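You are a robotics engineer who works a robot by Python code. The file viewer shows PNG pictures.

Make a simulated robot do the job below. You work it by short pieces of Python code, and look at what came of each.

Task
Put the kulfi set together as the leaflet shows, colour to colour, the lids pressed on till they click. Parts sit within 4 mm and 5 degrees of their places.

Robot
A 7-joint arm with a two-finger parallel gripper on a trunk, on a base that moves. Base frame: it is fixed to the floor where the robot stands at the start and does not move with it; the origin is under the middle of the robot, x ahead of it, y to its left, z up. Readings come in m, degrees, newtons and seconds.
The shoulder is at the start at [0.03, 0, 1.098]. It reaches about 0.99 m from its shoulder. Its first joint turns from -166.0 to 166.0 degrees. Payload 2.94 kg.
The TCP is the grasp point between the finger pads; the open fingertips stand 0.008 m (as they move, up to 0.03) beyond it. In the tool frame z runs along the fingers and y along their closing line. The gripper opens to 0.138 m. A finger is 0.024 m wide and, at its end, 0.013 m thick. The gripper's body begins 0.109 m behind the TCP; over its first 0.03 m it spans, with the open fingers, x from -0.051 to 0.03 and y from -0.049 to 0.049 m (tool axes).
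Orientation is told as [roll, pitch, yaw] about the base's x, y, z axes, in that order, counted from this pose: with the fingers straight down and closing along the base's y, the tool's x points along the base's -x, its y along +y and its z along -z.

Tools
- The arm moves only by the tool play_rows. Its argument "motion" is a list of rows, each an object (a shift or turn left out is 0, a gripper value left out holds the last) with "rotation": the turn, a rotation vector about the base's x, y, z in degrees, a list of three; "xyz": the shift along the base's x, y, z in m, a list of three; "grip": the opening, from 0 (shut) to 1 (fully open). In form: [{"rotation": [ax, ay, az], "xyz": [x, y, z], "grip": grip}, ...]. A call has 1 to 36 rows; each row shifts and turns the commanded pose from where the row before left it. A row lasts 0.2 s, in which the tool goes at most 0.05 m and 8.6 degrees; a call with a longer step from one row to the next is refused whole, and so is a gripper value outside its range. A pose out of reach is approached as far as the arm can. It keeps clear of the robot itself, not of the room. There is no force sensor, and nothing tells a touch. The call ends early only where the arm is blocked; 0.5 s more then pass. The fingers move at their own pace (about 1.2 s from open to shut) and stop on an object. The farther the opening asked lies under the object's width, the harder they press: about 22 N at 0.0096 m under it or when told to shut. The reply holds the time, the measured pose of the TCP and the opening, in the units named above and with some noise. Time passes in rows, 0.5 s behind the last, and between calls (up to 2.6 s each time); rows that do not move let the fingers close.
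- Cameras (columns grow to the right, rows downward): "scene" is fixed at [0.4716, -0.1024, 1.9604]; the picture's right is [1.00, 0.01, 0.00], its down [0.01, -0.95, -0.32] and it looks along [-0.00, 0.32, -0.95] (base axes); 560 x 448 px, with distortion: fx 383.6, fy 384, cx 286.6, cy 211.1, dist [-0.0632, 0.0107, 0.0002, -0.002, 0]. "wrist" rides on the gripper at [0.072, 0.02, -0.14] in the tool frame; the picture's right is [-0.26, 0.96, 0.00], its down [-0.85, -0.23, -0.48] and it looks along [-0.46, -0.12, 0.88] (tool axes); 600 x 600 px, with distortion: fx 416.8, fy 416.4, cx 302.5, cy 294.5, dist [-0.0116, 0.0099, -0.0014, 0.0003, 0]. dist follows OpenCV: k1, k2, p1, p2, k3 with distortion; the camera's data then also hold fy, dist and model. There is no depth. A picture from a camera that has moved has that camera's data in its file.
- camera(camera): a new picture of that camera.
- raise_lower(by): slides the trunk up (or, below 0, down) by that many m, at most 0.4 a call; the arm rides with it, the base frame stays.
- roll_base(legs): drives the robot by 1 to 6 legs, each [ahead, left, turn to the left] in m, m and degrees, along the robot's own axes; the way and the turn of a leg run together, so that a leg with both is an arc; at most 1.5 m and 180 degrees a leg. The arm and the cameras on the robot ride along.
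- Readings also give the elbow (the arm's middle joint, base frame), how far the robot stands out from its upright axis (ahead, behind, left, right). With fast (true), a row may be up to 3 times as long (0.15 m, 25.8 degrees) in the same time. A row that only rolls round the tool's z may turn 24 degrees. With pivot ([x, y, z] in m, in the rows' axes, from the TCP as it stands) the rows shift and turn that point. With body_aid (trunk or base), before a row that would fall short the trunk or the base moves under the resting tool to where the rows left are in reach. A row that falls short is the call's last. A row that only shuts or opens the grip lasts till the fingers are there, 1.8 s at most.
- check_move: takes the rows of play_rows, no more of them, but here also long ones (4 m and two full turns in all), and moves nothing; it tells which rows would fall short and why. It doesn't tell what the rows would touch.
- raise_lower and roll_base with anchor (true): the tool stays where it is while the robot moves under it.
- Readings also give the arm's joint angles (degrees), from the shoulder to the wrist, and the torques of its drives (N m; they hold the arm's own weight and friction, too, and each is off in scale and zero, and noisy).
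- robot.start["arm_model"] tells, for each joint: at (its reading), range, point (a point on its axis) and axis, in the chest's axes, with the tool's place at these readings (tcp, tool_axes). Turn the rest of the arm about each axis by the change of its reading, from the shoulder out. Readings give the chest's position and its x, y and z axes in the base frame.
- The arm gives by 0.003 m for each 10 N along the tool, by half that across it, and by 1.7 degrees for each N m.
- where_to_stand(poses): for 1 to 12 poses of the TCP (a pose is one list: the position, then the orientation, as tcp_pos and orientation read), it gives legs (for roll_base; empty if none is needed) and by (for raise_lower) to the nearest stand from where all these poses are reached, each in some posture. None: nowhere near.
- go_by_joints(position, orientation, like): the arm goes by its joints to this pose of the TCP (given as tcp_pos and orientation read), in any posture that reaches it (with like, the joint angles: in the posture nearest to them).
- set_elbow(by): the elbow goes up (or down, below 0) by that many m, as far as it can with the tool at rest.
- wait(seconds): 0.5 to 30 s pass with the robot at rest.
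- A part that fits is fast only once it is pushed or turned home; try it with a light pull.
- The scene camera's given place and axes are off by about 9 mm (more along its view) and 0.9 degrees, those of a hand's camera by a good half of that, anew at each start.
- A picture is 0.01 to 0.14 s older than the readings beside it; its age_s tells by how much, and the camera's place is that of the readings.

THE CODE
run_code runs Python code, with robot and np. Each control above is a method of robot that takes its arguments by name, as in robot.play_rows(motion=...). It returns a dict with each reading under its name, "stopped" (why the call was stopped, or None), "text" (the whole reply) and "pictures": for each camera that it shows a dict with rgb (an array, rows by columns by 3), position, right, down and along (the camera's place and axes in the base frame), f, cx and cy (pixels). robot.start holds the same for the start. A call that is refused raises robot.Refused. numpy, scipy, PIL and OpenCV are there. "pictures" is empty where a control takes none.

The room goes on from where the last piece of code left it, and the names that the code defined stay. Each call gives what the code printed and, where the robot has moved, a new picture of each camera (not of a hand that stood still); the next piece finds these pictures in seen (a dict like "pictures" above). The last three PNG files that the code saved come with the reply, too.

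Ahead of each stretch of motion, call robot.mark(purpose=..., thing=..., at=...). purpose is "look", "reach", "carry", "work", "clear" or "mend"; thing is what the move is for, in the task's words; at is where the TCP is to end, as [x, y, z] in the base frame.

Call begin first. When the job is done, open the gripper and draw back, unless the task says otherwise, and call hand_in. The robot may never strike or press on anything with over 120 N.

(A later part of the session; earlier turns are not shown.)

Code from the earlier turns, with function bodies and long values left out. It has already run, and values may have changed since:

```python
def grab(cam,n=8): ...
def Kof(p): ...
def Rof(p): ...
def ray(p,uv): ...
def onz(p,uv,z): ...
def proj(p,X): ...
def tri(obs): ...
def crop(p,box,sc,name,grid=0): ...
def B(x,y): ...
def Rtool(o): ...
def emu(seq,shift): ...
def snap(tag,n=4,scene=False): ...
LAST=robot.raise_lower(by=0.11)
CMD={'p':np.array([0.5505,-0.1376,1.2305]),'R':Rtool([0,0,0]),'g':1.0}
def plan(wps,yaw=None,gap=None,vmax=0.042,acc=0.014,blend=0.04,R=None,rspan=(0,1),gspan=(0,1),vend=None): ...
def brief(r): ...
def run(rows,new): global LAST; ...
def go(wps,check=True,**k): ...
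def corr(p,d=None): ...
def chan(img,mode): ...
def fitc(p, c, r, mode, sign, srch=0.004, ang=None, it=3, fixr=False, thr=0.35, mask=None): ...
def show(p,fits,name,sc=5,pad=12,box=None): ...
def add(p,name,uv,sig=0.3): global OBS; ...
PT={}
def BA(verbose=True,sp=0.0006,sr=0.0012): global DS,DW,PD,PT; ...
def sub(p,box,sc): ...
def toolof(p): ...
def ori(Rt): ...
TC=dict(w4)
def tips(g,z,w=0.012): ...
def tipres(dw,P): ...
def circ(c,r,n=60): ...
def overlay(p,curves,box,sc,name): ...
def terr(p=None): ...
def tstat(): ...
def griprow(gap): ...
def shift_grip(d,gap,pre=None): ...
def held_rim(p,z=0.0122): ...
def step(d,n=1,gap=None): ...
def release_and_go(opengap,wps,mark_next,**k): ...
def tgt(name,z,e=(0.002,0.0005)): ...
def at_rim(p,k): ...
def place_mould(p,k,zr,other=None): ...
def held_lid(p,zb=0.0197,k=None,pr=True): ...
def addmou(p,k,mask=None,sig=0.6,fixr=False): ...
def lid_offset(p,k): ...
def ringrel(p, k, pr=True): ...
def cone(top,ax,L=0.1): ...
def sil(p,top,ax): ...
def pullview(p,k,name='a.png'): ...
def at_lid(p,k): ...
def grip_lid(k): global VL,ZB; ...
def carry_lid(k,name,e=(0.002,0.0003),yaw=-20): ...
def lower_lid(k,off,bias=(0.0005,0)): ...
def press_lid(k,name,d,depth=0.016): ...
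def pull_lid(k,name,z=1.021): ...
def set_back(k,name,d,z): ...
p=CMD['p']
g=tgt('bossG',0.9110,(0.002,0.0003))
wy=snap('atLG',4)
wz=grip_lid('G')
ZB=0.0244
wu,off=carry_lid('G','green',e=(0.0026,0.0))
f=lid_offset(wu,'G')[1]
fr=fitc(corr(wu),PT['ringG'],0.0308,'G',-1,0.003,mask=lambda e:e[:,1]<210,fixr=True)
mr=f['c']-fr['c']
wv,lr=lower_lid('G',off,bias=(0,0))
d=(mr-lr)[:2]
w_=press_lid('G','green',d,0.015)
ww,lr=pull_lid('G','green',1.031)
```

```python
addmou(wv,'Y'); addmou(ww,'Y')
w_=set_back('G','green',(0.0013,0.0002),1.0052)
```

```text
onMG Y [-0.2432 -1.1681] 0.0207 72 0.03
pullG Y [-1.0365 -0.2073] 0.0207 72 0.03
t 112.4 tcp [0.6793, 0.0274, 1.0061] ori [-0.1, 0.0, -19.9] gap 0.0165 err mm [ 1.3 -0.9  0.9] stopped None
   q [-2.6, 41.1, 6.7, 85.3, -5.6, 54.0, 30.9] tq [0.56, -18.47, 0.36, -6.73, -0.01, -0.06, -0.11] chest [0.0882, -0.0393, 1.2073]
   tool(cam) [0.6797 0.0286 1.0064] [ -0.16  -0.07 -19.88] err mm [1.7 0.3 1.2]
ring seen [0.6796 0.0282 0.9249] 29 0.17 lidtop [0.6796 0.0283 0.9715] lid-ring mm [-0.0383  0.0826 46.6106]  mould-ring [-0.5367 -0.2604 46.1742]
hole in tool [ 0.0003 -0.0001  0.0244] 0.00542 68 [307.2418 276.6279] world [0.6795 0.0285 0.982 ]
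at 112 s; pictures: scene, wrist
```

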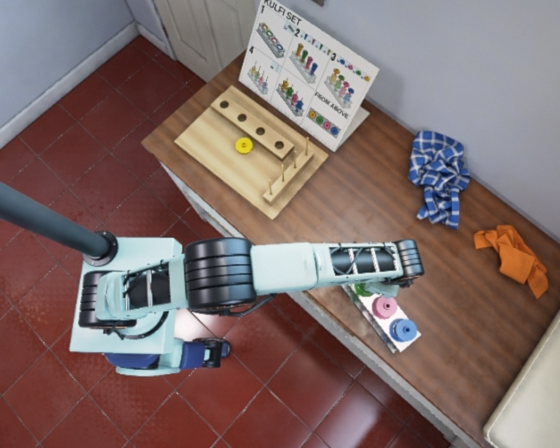

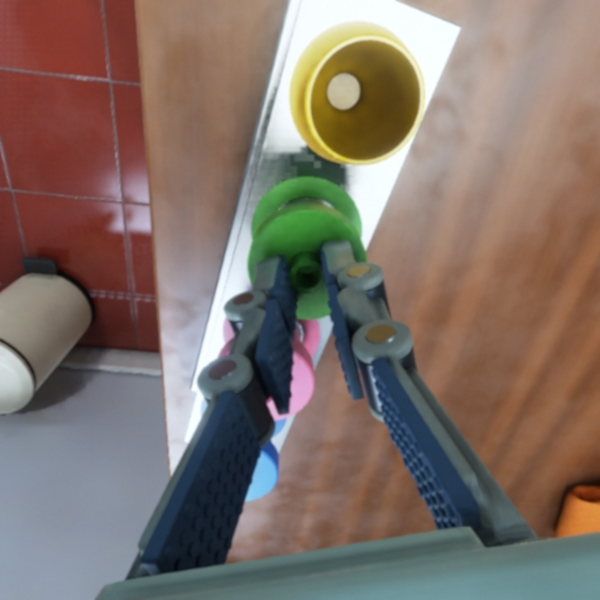

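```python
addmou(w_,'Y'); BA(False,sp=0.0007)
p=CMD['p']; g=tgt('bossY',0.9112,(0.0022,0.0003))
release_and_go(0.028,[(p[0],p[1],1.085),(g[0],g[1],1.085),g],('green lid','yellow lid'),yaw=12,blend=[0.06,0.08],rspan=(0.1,0.8),vend=0.007); t,Rt=tstat()
wy=snap('atLY',4); v=at_lid(wy,'Y')
```

```text
downG Y [-1.6663 -0.2902] 0.0207 72 0.03
cost 25.8 DW mm [-2.3437 -4.728  -2.5118] deg [-0.0573  0.0121  0.1036] sd [0.4584 0.4591 0.8344] [0.1109 0.0997 0.0829]
DS [ 1.2614  5.3533 -6.8074] [-0.1712 -0.1164  0.2696]
t 113.2 tcp [0.6795, 0.0274, 1.0065] ori [-0.1, -0.2, -19.9] gap 0.0271 err mm [ 1.5 -0.9  1.3] stopped None
   q [-2.6, 41.1, 6.7, 85.3, -5.6, 53.9, 30.9] tq [0.67, -18.42, 0.28, -5.95, -0.09, 0.0, -0.04] chest [0.088, -0.0393, 1.2073]
t 118.0 tcp [0.3264, 0.4726, 0.9122] ori [0.1, 0.0, 11.8] gap 0.0276 err mm [ 1.2 -0.1  1. ] stopped None
   q [-55.9, 50.0, 17.5, 89.4, -19.5, 43.5, 70.0] tq [0.26, -19.71, 1.83, -5.86, -0.02, 0.0, -0.03] chest [0.0882, -0.0395, 1.2075]
   tool(cam) [0.3276 0.4733 0.913 ] [ 0.22 -0.11 11.83] err mm [2.4 0.6 1.8]
boss in tool [-0.0005  0.0004  0.0246] 0.005292018924853031 72 [308.6317 277.5734] vs map [0.5915 0.8443 0.    ]
at 118 s; pictures: scene, wrist
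```

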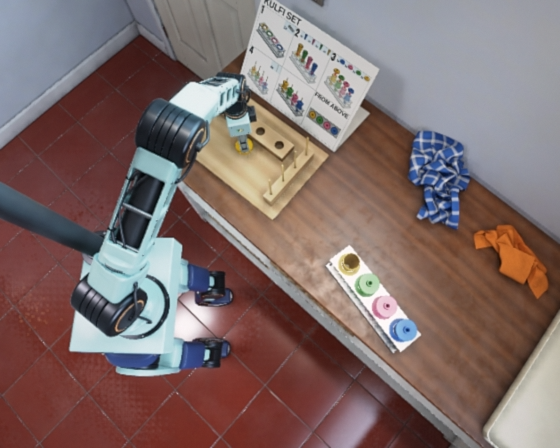

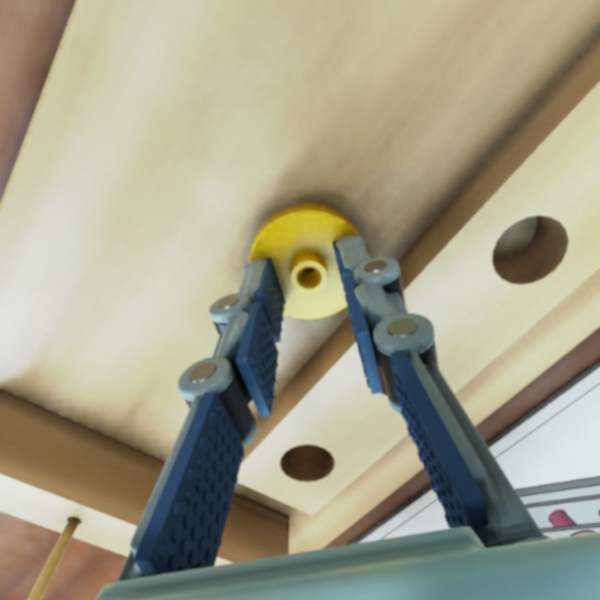

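```python
wz=grip_lid('Y'); ZB=0.0241; VL=held_lid(wz,ZB)['v']
wu,off=carry_lid('Y','yellow',e=(0.0026,0.0))
f=lid_offset(wu,'Y')[1]
fr=fitc(corr(wu),PT['ringY'],0.0308,'Y',-1,0.003,mask=lambda e:e[:,1]<210,fixr=True); mr=f['c']-fr['c']; print('mould-ring now',mr*1000, (PT['mouY']-PT['ringY'])*1000)
```

```text
t 118.7 tcp [0.3251, 0.4734, 0.9119] ori [0.0, 0.0, 11.8] gap 0.0171 err mm [-0.1  0.7  0.7] stopped None
   q [-56.0, 50.0, 17.5, 89.4, -19.5, 43.5, 70.0] tq [0.59, -21.14, 2.11, -5.57, -0.05, -0.07, -0.01] chest [0.0882, -0.0393, 1.2075]
   tool(cam) [0.3267 0.4715 0.9113] [ 0.02 -0.08 11.84] err mm [ 1.5 -1.2  0.1]
hole in tool [-0.0002 -0.0001  0.0233] 0.00531 72 [307.5617 278.6534] world [0.3269 0.4715 0.888 ]
hole in tool [-0.0006 -0.0002  0.0241] 0.00534 72 [307.5616 278.6532] world [0.3273 0.4715 0.8872]
t 122.8 tcp [0.6338, 0.0837, 1.0587] ori [-0.1, -0.1, -19.9] gap 0.0171 err mm [-0.2 -1.8  0.7] stopped None
   q [-7.2, 32.1, 8.7, 91.8, -5.7, 56.4, 37.7] tq [1.4, -19.07, 0.45, -6.7, -0.09, -0.09, -0.07] chest [0.0881, -0.0392, 1.2075]
   tool(cam) [0.6345 0.083  1.0588] [ -0.1   -0.15 -19.81] err mm [ 0.6 -2.5  0.8]
hole in tool [-0.0003 -0.0001  0.0241] 0.00554 61 [307.5226 277.949 ] world [0.6348 0.0828 1.0347]
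rim [0.6366 0.0851 0.9712] 21 0.06 lid [0.6351 0.0826 1.0167] offset mm [  1.4835   2.5709 -45.5475] tilt [ -0.102   -0.1461 -19.8104]
rim [0.6366 0.0851 0.9712] 21 0.06 lid [0.6351 0.0826 1.0167] offset mm [  1.4835   2.5709 -45.5475] tilt [ -0.102   -0.1461 -19.8104]
mould-ring now [-0.5317 -0.1625 46.3158] [-0.6873 -0.5935 46.3158]
at 123 s; pictures: scene, wrist, a.png
```

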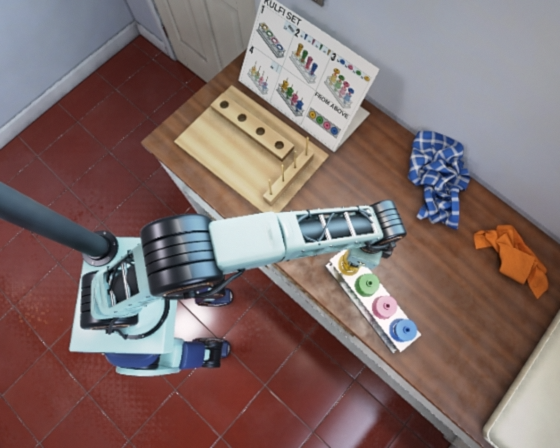

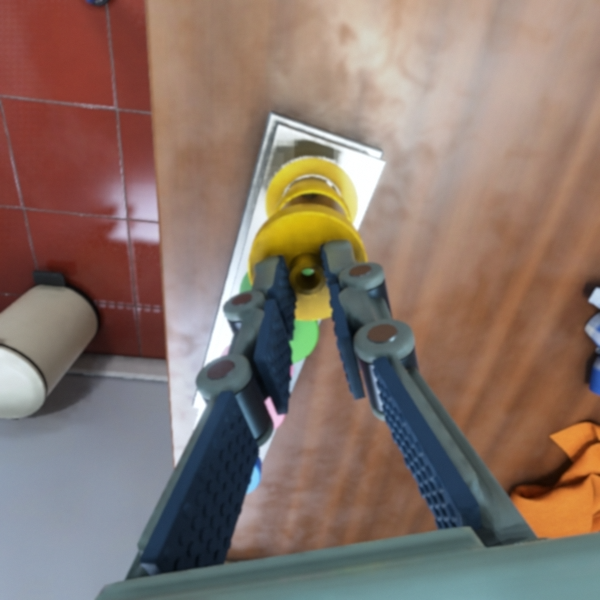

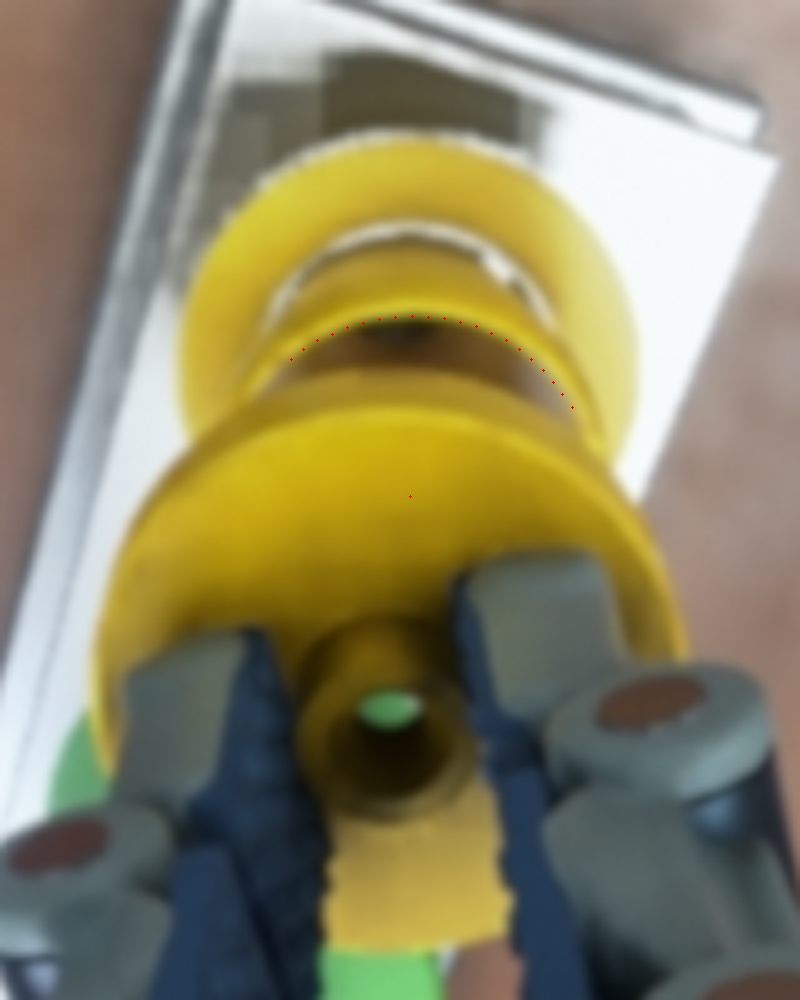

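```python
P=CMD['p']+[off[0]*0.75,off[1]*0.75,0]
go([(P[0],P[1],1.04),(P[0],P[1],1.0145)],acc=0.008,vend=0.003,blend=0.012); t,Rt=tstat()
wv=snap('onMY',5); f=ringrel(wv,'Y'); lr=(t+Rt@(VL+[0,0,0.0105]))-f['c']
d=(mr-lr)[:2]; print('corr',d*1000); assert np.linalg.norm(d)<0.0025
w_=press_lid('Y','yellow',d,0.0185)
ww,lr=pull_lid('Y','yellow',1.031)
```

```text
t 124.2 tcp [0.6365, 0.0879, 1.016] ori [-0.1, -0.1, -19.9] gap 0.0171 err mm [1.4 0.5 1.5] stopped None
   q [-8.0, 36.1, 8.1, 93.1, -6.3, 51.3, 38.5] tq [0.63, -19.09, 0.79, -6.96, -0.17, -0.07, -0.08] chest [0.0882, -0.0393, 1.2075]
   tool(cam) [0.6377 0.0875 1.0138] [ -0.08  -0.07 -19.77] err mm [ 2.6  0.  -0.7]
ring seen [0.6376 0.0865 0.9249] 31 0.25 lidtop [0.6382 0.0871 0.9792] lid-ring mm [ 0.6153  0.5363 54.3699]  mould-ring [-0.6873 -0.5935 46.3158]
corr [-1.147  -0.6988]
t 125.8 tcp [0.6358, 0.0867, 1.0062] ori [0.0, -0.4, -19.9] gap 0.0171 err mm [ 1.9 -0.  10.2] stopped None
   q [-8.2, 36.9, 7.9, 93.6, -6.5, 49.7, 38.6] tq [0.38, -8.57, 0.38, -2.06, 0.01, -0.38, -0.04] chest [0.088, -0.0408, 1.2083]
   tool(cam) [0.6371 0.0866 1.0063] [ -0.05  -0.5  -19.99] err mm [ 3.2 -0.1 10.3]
ring seen [0.6379 0.086  0.9249] 29 0.14 lidtop [0.6379 0.0862 0.9717] lid-ring mm [-0.0096  0.128  46.8082]  mould-ring [-0.6873 -0.5935 46.3158]
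hole in tool [-0.0005 -0.0002  0.0241] 0.00544 60 [307.4648 278.3532] world [0.6377 0.0862 0.9822]
t 127.0 tcp [0.6351, 0.0886, 1.0308] ori [-0.1, -0.2, -19.9] gap 0.0171 err mm [ 1.2  1.9 -0.2] stopped None
   q [-8.1, 34.6, 8.2, 92.5, -5.9, 53.2, 38.3] tq [0.21, -18.15, 0.28, -6.89, -0.12, -0.04, 0.01] chest [0.0892, -0.0416, 1.2091]
   tool(cam) [0.6372 0.0871 1.0316] [ -0.02  -0.23 -19.87] err mm [3.3 0.3 0.6]
ring seen [0.6379 0.0849 0.9249] 33 0.19 lidtop [0.6378 0.0866 0.997 ] lid-ring mm [-0.0625  1.7333 72.143 ]  mould-ring [-0.6873 -0.5935 46.3158]
hole in tool [-0.0005 -0.0002  0.0241] 0.00541 62 [307.4089 278.414 ] world [0.6377 0.0867 1.0075]
at 127 s; pictures: scene, wrist, a.png
```

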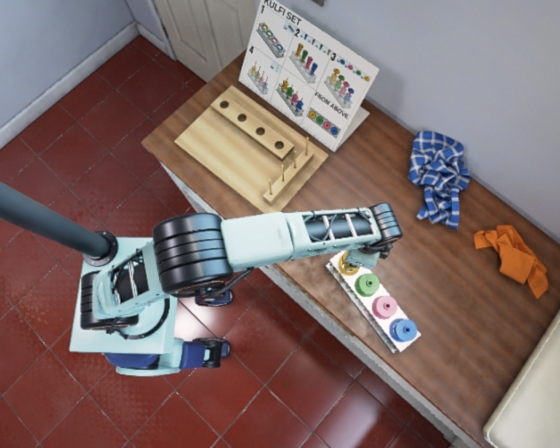

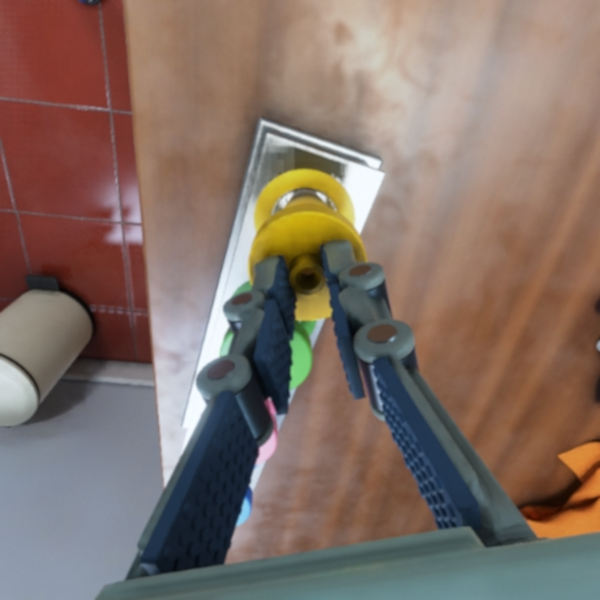

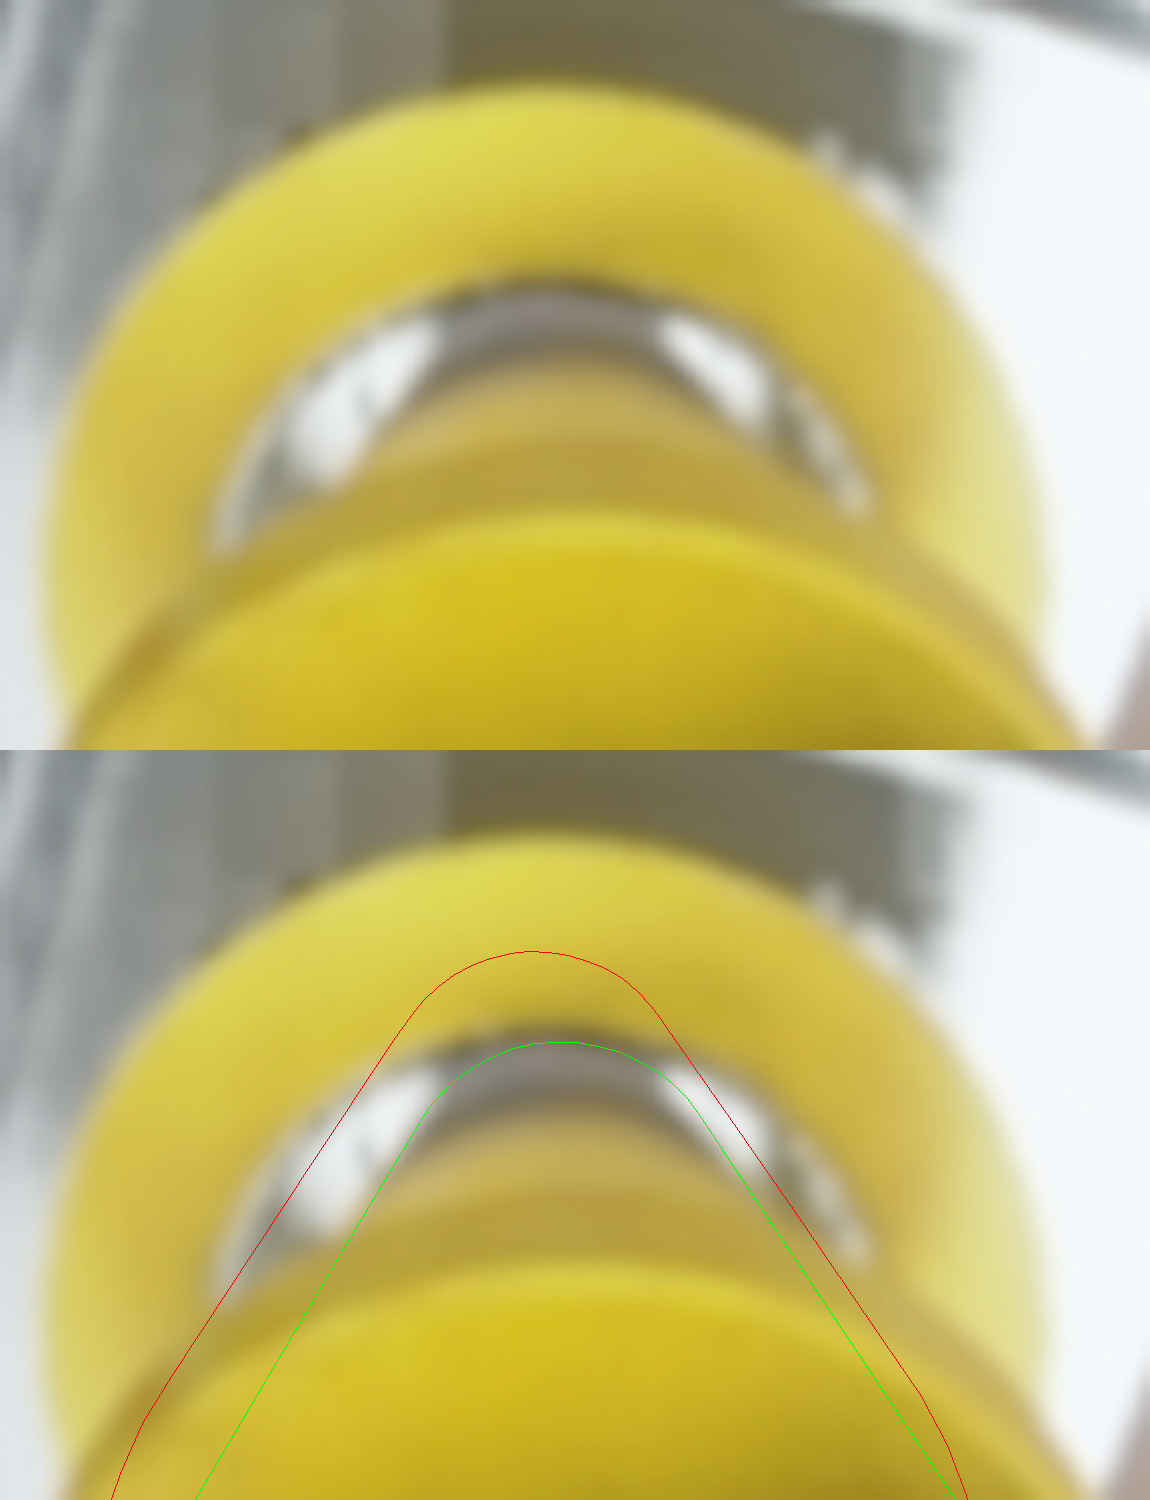

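```python
w_=set_back('Y','yellow',(0.0,-0.0013),1.0052)
assert abs(LAST['tcp_pos'][2]-1.0065)<0.0025
print([PT['top%d'%i] for i in range(4)])
p=CMD['p']; g=tgt('top0',1.025,(0.0022,0.0003))
release_and_go(0.028,[(p[0],p[1],1.075),(g[0],g[1],1.08),g],('yellow lid','first stick'),yaw=-5,blend=[0.05,0.03],rspan=(0.1,0.8),vend=0.007); t,Rt=tstat()
wS=snap('atS0',6,True)
overlay(wS,[circ(PT['top0'],0.0025,12),circ(PT['sb0'],0.0025,12)],(240,170,380,330),6,'a.png'); crop(wS['scene'],(315,235,435,365),8,'b.png')
```

```text
t 128.2 tcp [0.6362, 0.0858, 1.0059] ori [0.0, -0.2, -19.9] gap 0.0171 err mm [2.3 0.4 0.7] stopped None
   q [-8.2, 36.6, 7.7, 93.8, -6.2, 49.8, 38.4] tq [0.23, -17.62, 0.09, -5.3, -0.14, 0.08, -0.04] chest [0.0889, -0.0417, 1.2092]
   tool(cam) [0.6379 0.0853 1.0061] [ -0.01  -0.37 -19.99] err mm [ 4.  -0.1  0.9]
ring seen [0.6386 0.0853 0.9249] 29 0.16 lidtop [0.6386 0.0849 0.9715] lid-ring mm [-0.0445 -0.3974 46.6161]  mould-ring [-0.6873 -0.5935 46.3158]
hole in tool [-0.0004 -0.0001  0.0241] 0.00543 61 [307.571  278.2603] world [0.6384 0.085  0.982 ]
[array([0.4188, 0.2962, 1.0164]), array([0.4536, 0.3389, 1.0164]), array([0.4882, 0.3818, 1.0164]), array([0.5224, 0.424 , 1.0164])]
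t 128.8 tcp [0.6363, 0.0858, 1.0064] ori [0.0, 0.1, -19.8] gap 0.0281 err mm [2.4 0.4 1.2] stopped None
   q [-8.1, 36.8, 7.8, 93.3, -6.1, 50.4, 38.2] tq [0.92, -16.77, 0.6, -5.56, -0.02, 0.04, -0.06] chest [0.089, -0.0416, 1.2092]
t 131.8 tcp [0.4172, 0.2977, 1.0246] ori [-0.1, 0.1, -5.1] gap 0.0282 err mm [ 0.6  1.8 -0.4] stopped None
   q [-34.9, 25.4, 16.7, 110.8, -9.9, 45.4, 62.1] tq [0.32, -16.12, 0.47, -5.96, -0.14, -0.08, -0.01] chest [0.0893, -0.0415, 1.2091]
   tool(cam) [0.4184 0.2969 1.026 ] [-0.14  0.02 -5.17] err mm [1.8 0.9 1. ]
at 132 s; pictures: scene, wrist, a.png, b.png
```

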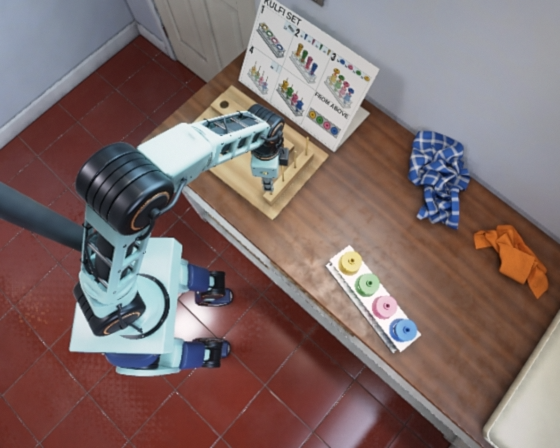

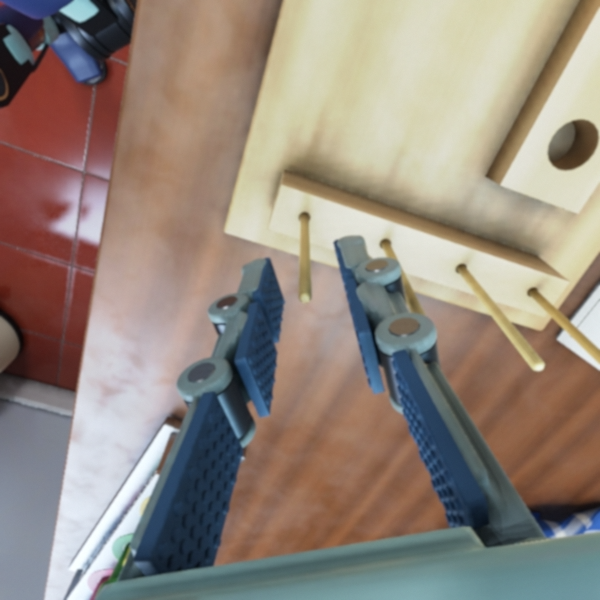

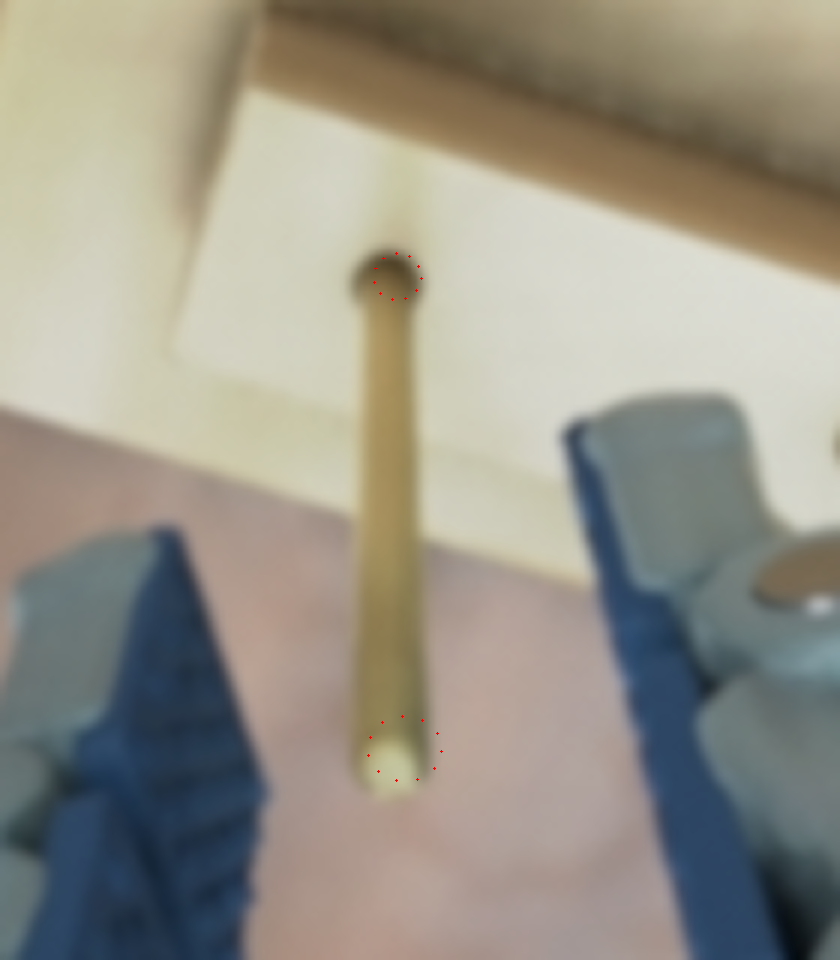

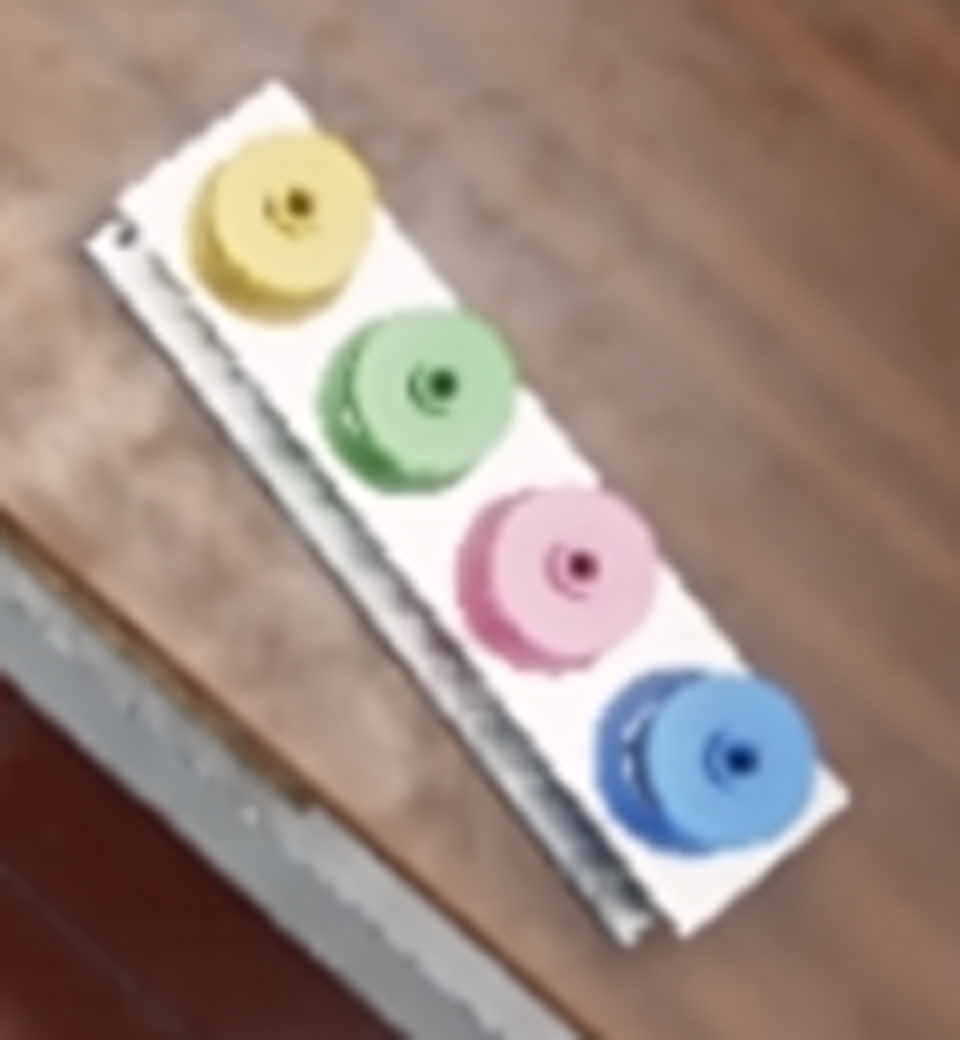

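```python
def intool(uv,z):
    q=corr(TC); d=ray(q,uv)[0]; return q['position']+d*(z-q['position'][2])/d[2]
add(wS,'top0',(304.8,297.3),1.0); add(wS,'sb0',(304.2,216.8),0.6)
zt=0.5*(t[2]+LAST['tcp_pos'][2])
a=intool((304.8,297.3),zt-1.0164); b=intool((304.2,216.8),zt-0.9124); print(a,b)
d=Rt@np.array([a[0],a[1],0]); d[2]=0
shift_grip(d,0.0,0.016); t,Rt=tstat()
wT=snap('heldS0',6); crop(wT,(240,170,380,330),6,'a.png',10)
```

```text
[-0.0012 -0.0017  0.0089] [-0.001  -0.0014  0.1129]
t 132.5 tcp [0.4193, 0.2946, 1.0254] ori [-0.2, 0.1, -5.2] gap 0.0054 err mm [1.7 0.4 0.4] stopped None
   q [-34.5, 25.3, 16.6, 110.9, -9.8, 45.3, 61.7] tq [0.74, -15.48, 0.68, -5.84, -0.15, 0.01, -0.05] chest [0.0892, -0.0415, 1.2091]
   tool(cam) [0.4205 0.2945 1.0247] [-0.07  0.01 -5.24] err mm [ 2.9  0.4 -0.3]
at 133 s; pictures: scene, wrist, a.png
```

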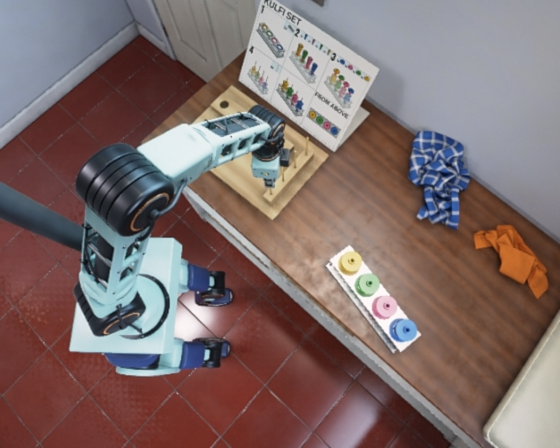

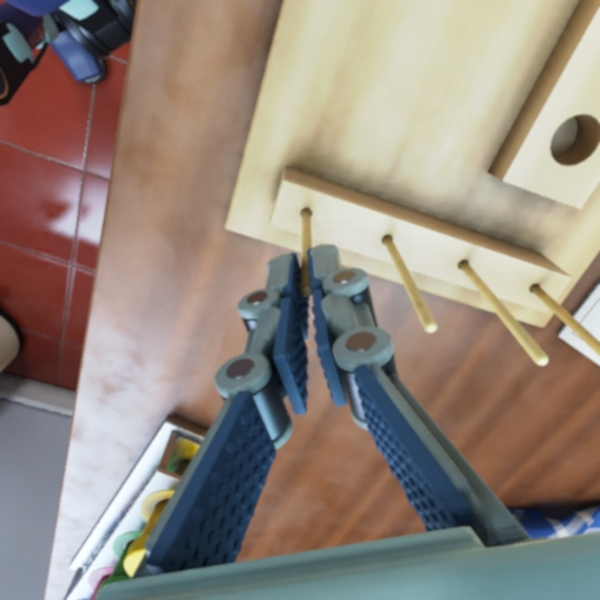

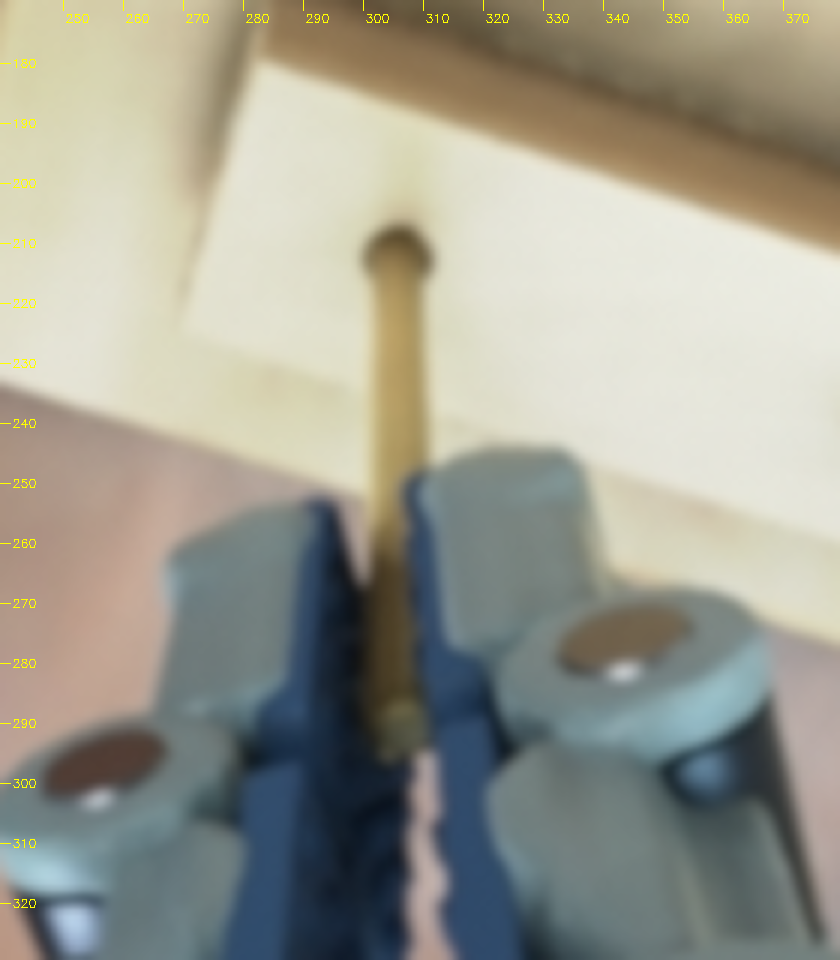

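```python
zt=0.5*(t[2]+LAST['tcp_pos'][2])
a=intool((306,291.3),zt-1.0164); b=intool((305.8,212.8),zt-0.9124); print(a,b)
SA,SB=a,b
q=corr(wS['scene'])
for k in 'BPGY':
    PT['hole'+k]=PT['ring'+k]*[1,1,0]+[0,0,0.9825]
    f=fitc(q,PT['hole'+k],0.0048,'lum',+1,0.003); print(k,(f['c']-PT['ring'+k])*1000,f['r'],f['n'])
PT['holeB']=PT['holeB']+[0.001,-0.0004,0]
def carry_stick(k,name,e=(0.0026,0.0),yaw=-20):
    p=CMD['p']; m=PT['hole'+k]; tip=SA+(SB-SA)*(0.15/(SB[2]-SA[2])); o=Rtool([0,0,yaw])@tip; x,y=m[0]-o[0]-e[0],m[1]-o[1]-e[1]
    z=0.9825+tip[2]+0.012
    robot.mark(purpose='carry',thing='stick for the '+name+' mould',at=[x,y,1.035])
    go([(p[0],p[1],z+0.018),(x,y,z+0.018),(x,y,z)],yaw=yaw,blend=[0.075,0.016],rspan=(0.3,0.9),acc=0.011,vend=0.008); tstat()
    w=snap('overH'+k,8); return w,tip
wU,tip=carry_stick('B','blue'); print(tip)
t,Rt=toolof(wU)
overlay(wU,[circ(PT['holeB'],0.0052,24),circ(t+Rt@tip,0.0025,12)],(265,150,345,230),12,'a.png')
```

```text
[ 0.0015 -0.0004  0.0087] [0.0013 0.0003 0.1127]
B [ 1.1902 -1.2124 57.629 ] 0.004141721168954353 59
P [-1.5744  0.4289 57.6463] 0.003994828213515453 62
G [ 0.3627 -0.5874 57.6348] 0.0041598791755796645 72
Y [-0.1197 -0.1981 57.643 ] 0.0038726779290517424 72
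t 136.8 tcp [0.7687, -0.088, 1.1533] ori [-0.1, 0.1, -20.0] gap 0.0054 err mm [2.3 0.6 0.1] stopped None
   q [4.7, 50.6, 1.5, 42.6, -1.3, 86.9, 16.3] tq [0.63, -23.19, -0.31, -7.65, -0.07, -0.01, 0.01] chest [0.0892, -0.0416, 1.2091]
   tool(cam) [ 0.7705 -0.0871  1.1535] [ -0.16  -0.07 -19.93] err mm [4.1 1.5 0.4]
[0.0013 0.0006 0.1587]
at 137 s; pictures: scene, wrist, a.png
```

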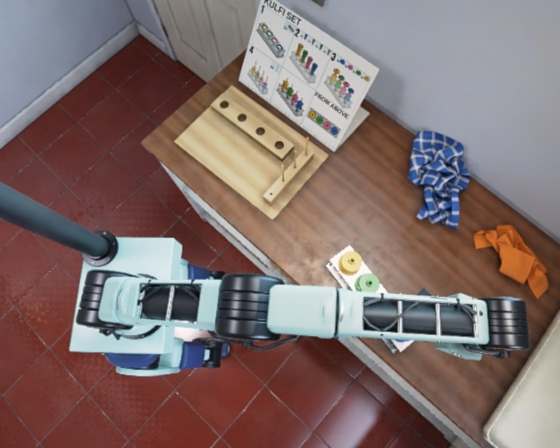

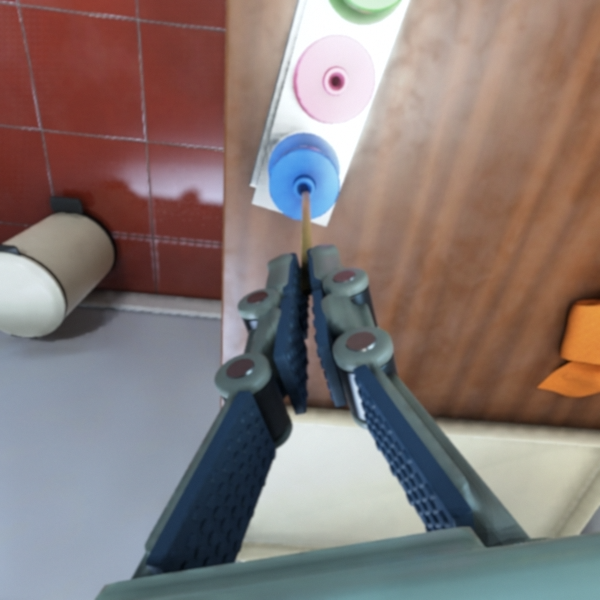

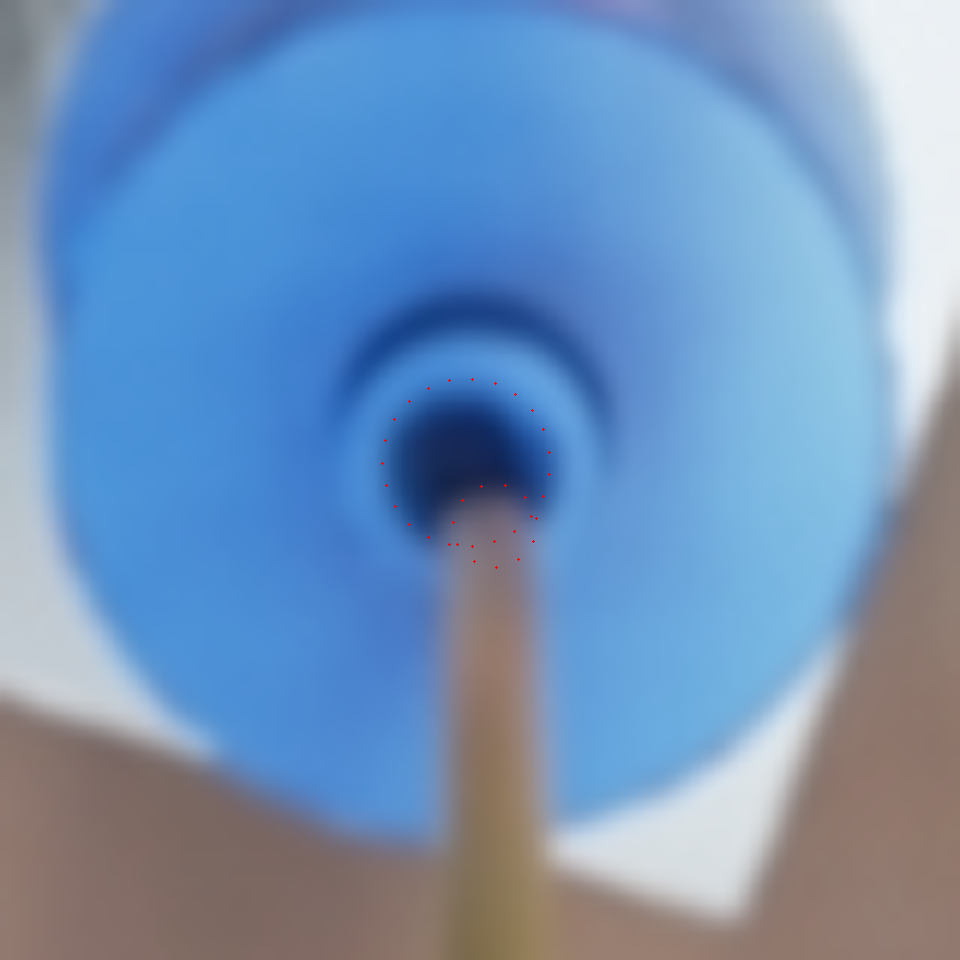

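```python
def stick_tip(p,zt,y0=196):
    # centre column from the brown-ness across the stick, end from the profile along it
    img=p['img']; return img
def hole_fit(p,k,stick=True):
    m=(lambda e:~((np.abs(e[:,0]-305.5)<5.2)&(e[:,1]>proj(corr(p),PT['hole'+k])[0,1]))) if stick else None
    f=fitc(corr(p),PT['hole'+k],0.005,'lum',+1,0.002,mask=m)
    g=fitc(corr(p),f['c']-[0,0,0.0105],0.0273,k,-1,0.003,mask=(lambda e:(e[:,1]>f['uv'][1]-2)&(np.abs(e[:,0]-306)>8)) if stick else None,fixr=True)
    print('hole',f['c'],round(f['r'],4),f['n'],round(f['rms'],2),'lid outline',g['c'],g['n'],round(g['rms'],2)); return f,g
f,g=hole_fit(wU,'B'); show(wU,[f,g],'a.png',sc=10)
fp=fitc(corr(wU),PT['holeP'],0.005,'lum',+1,0.003); print('pink hole',fp['c'],fp['r'])
tp=intool((305.3,194.0),tip[2]); W=t+Rt@tp; print(tp,W,'offset',(f['c']-W)*1000,(g['c']-W)*1000)
ch=wU['img'][...,0]-wU['img'][...,2]
print(np.round(ch[186:200,300:312]).astype(int))
```

```text
hole [ 0.7683 -0.0881  0.9825] 0.0047 43 0.15 lid outline [ 0.7689 -0.0876  0.972 ] 29 0.29
pink hole [ 0.7224 -0.029   0.9825] 0.005205336218937265
[0.0009 0.0001 0.1587] [ 0.7697 -0.0871  0.9949] offset [ -1.4137  -1.0094 -12.3677] [ -0.8418  -0.5177 -22.8677]
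[[ -81  -72  -69  -68  -70  -75  -85 -101 -116 -127 -129 -127]
 [ -74  -67  -64  -64  -65  -68  -76  -90 -107 -120 -125 -125]
 [ -72  -64  -60  -59  -60  -62  -67  -80  -97 -112 -121 -123]
 [ -72  -62  -56  -53  -52  -52  -57  -69  -87 -105 -116 -120]
 [ -73  -61  -52  -45  -41  -40  -43  -55  -74  -95 -111 -118]
 [ -76  -60  -47  -37  -31  -27  -29  -39  -60  -85 -104 -116]
 [ -79  -60  -43  -29  -22  -16  -17  -26  -47  -75 -100 -114]
 [ -83  -60  -39  -24  -14   -9   -8  -16  -38  -68  -95 -113]
 [ -90  -64  -39  -20   -9   -3   -2  -10  -32  -63  -92 -111]
 [ -97  -70  -41  -19   -5    2    2   -6  -27  -59  -90 -110]
 [-103  -76  -44  -18   -2    6    6   -2  -24  -55  -87 -108]
 [-106  -78  -46  -18    0    9   10    2  -19  -51  -83 -106]
 [-104  -78  -44  -15    3   12   14    6  -15  -46  -81 -105]
 [-101  -74  -40  -11    8   17   19   12   -9  -42  -77 -103]]
at 137 s; pictures: a.png
```

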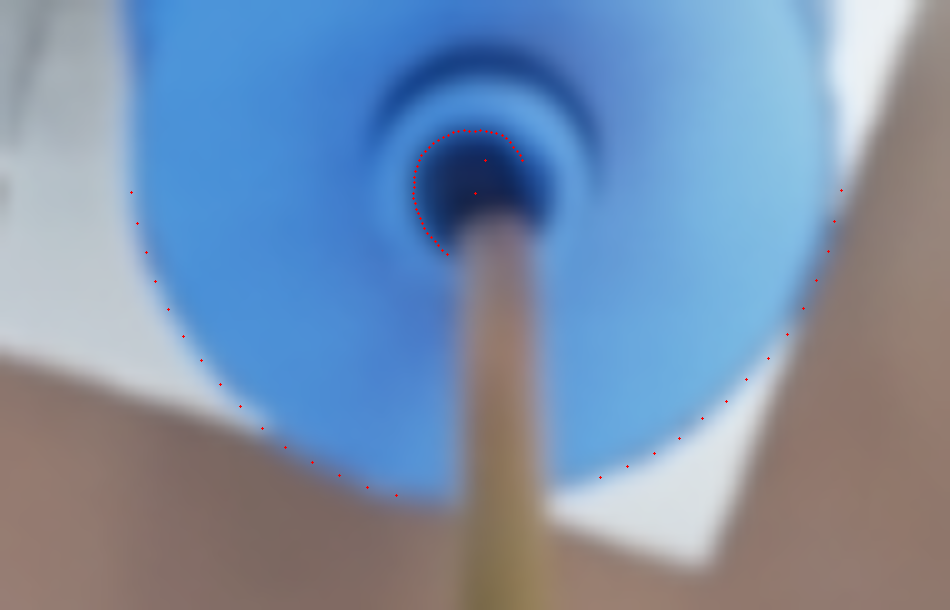

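```python
robot.mark(purpose='work',thing='stick into the blue lid',at=[0.765,-0.089,1.034])
P=CMD['p']+[-0.0009,-0.0008,0]
go([(P[0],P[1],P[2]-0.005),(P[0],P[1],P[2]-0.027)],acc=0.004,vend=0.005,blend=0.004); t,Rt=tstat()
wV=snap('inHB',5); f,g=hole_fit(wV,'B'); print('stick axis at hole',(t+Rt@(tp*(t[2]-0.9825)/tp[2])))
crop(wV,(255,150,355,300),7,'a.png',10)
```

```text
t 138.2 tcp [0.768, -0.0898, 1.1257] ori [-0.1, 0.1, -20.0] gap 0.0054 err mm [ 2.5 -0.4 -0.5] stopped None
   q [4.9, 50.3, 1.5, 47.6, -1.2, 82.2, 16.2] tq [0.17, -23.49, -0.87, -8.26, -0.18, 0.1, -0.05] chest [0.0894, -0.0415, 1.2091]
   tool(cam) [ 0.7692 -0.0884  1.1259] [ -0.1   -0.11 -20.07] err mm [ 3.7  1.  -0.3]
hole [ 0.7686 -0.0878  0.9825] 0.0053 56 0.13 lid outline [ 0.769  -0.0878  0.972 ] 30 0.26
stick axis at hole [ 0.7687 -0.0883  0.9825]
at 138 s; pictures: scene, wrist, a.png
```

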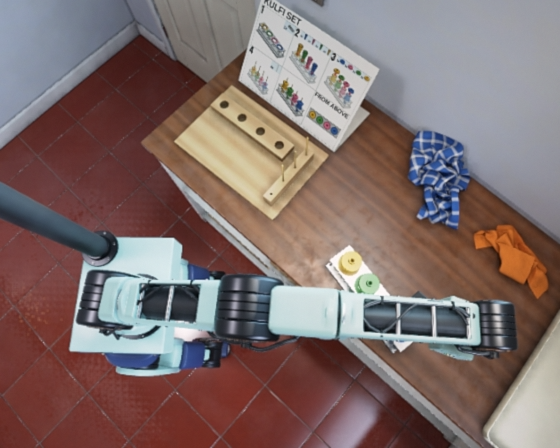

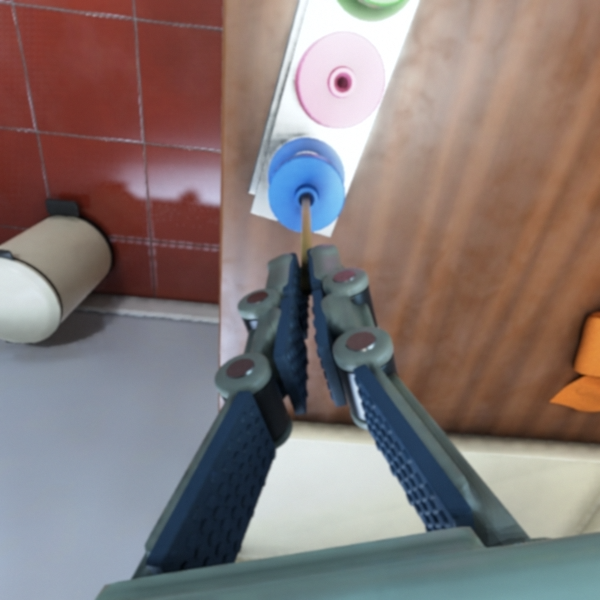

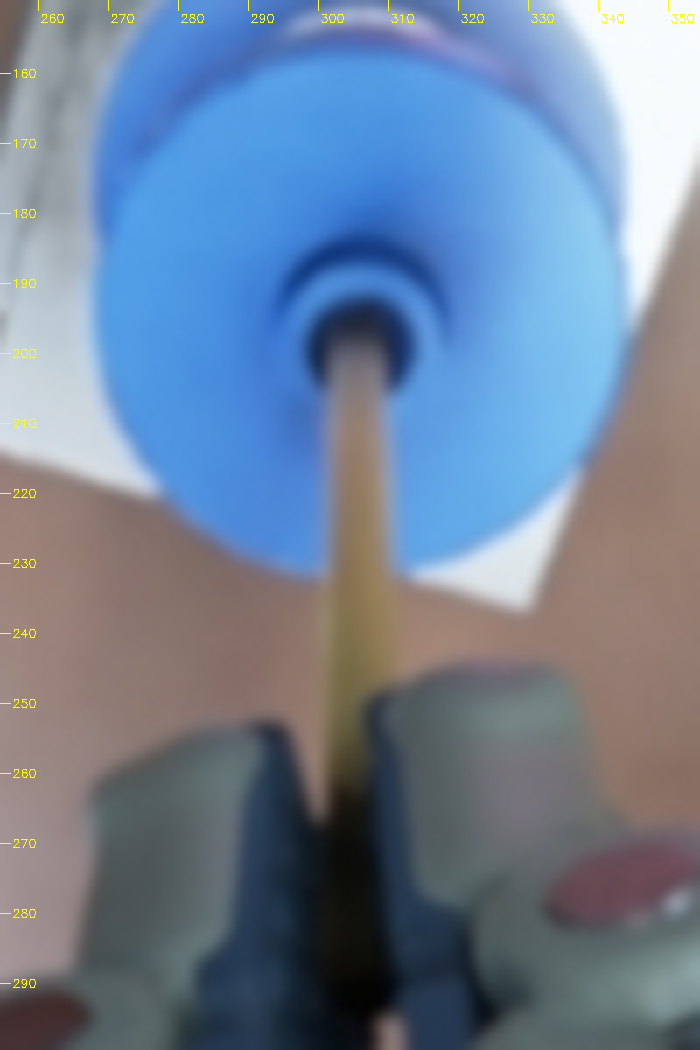

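```python
P=CMD['p']+[0.0003,0.0003,0]
go([(P[0],P[1],1.032)],acc=0.007,vmax=0.018,vend=0.003); t,Rt=tstat()
wW=snap('downHB',5); crop(wW,(240,170,380,330),6,'a.png',10)
PT['holeB']=f['c']; f=fitc(corr(wW),PT['holeP'],0.005,'lum',+1,0.003); print('pink hole',f['c'],f['r'])
```

```text
t 140.3 tcp [0.7678, -0.0895, 1.0326] ori [-0.1, 0.1, -20.0] gap 0.0054 err mm [ 2.  -0.4  0.6] stopped None
   q [6.0, 53.7, 3.8, 56.8, -3.3, 69.6, 17.3] tq [0.9, -22.56, 0.21, -7.27, -0.12, 0.05, -0.07] chest [0.088, -0.0398, 1.2088]
   tool(cam) [ 0.7685 -0.0891  1.0318] [ -0.03  -0.1  -20.  ] err mm [ 2.7 -0.  -0.2]
pink hole [ 0.7217 -0.0295  0.9825] 0.005340485196841206
at 140 s; pictures: scene, wrist, a.png
```

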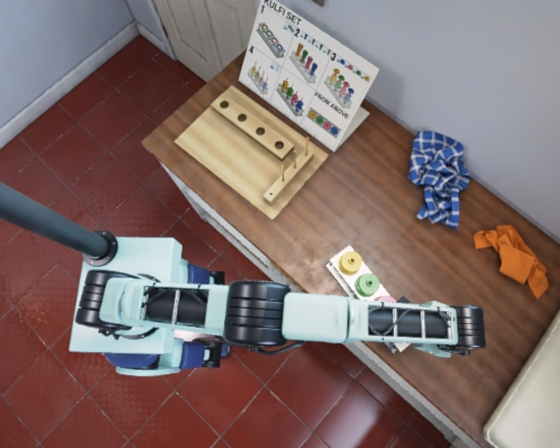

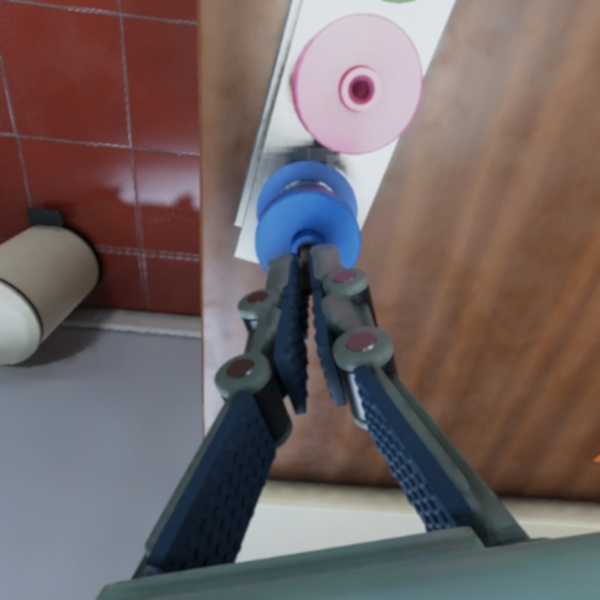

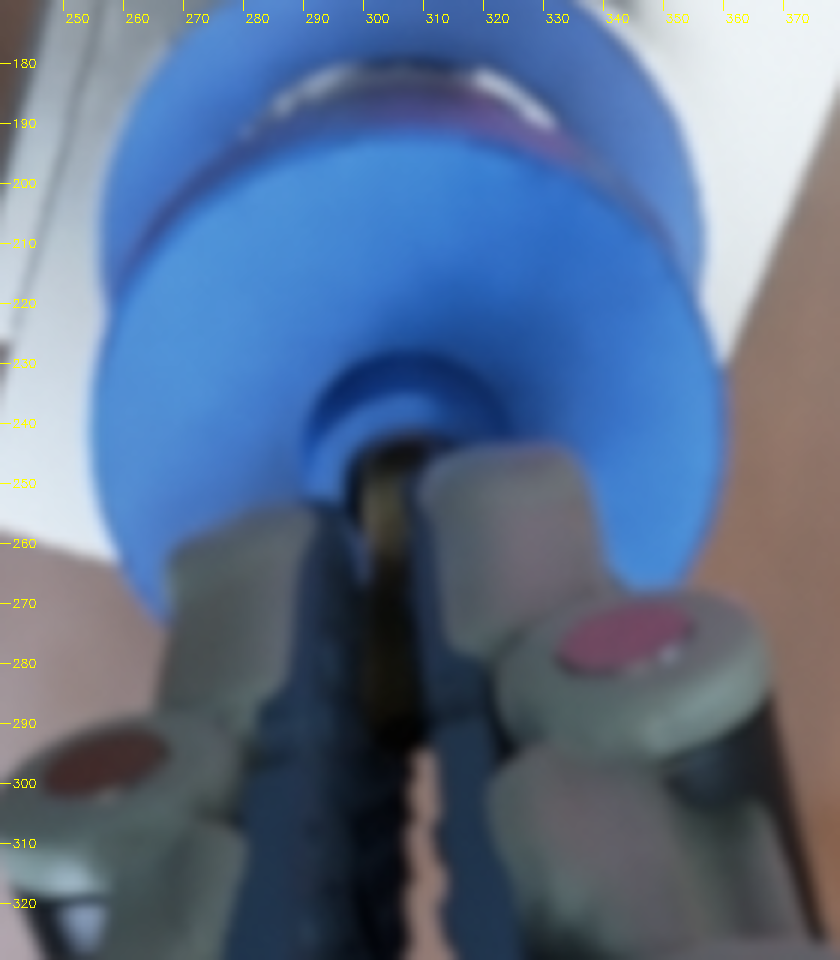

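```python
step([0,0,-0.005],3); t,Rt=tstat()
wX=snap('seatHB',5); f=fitc(corr(wX),PT['holeP'],0.005,'lum',+1,0.003); print('pink hole',f['c'],f['r'])
for w in (wW,wX):
    g=fitc(corr(w),PT['holeP']-[0,0,0.0105],0.0275,'P',-1,0.003); print(g['c'],g['r'],g['n'])
crop(wX,(240,170,380,330),6,'a.png',10)
```

```text
t 141.1 tcp [0.7676, -0.0895, 1.0324] ori [-0.1, -0.2, -19.9] gap 0.0054 err mm [ 1.8 -0.4  5.4] stopped None
   q [6.0, 53.7, 3.8, 56.9, -3.3, 69.4, 17.3] tq [1.21, -17.35, -0.03, -4.61, -0.08, -0.16, -0.05] chest [0.0887, -0.039, 1.2082]
   tool(cam) [ 0.7682 -0.0905  1.0322] [ -0.03  -0.21 -19.97] err mm [ 2.4 -1.4  5.2]
pink hole [ 0.7216 -0.0309  0.9825] 0.00535413976590366
[ 0.7218 -0.0296  0.972 ] 0.027485705161545405 61
[ 0.7218 -0.031   0.972 ] 0.02745391598117308 60
at 141 s; pictures: scene, wrist, a.png
```

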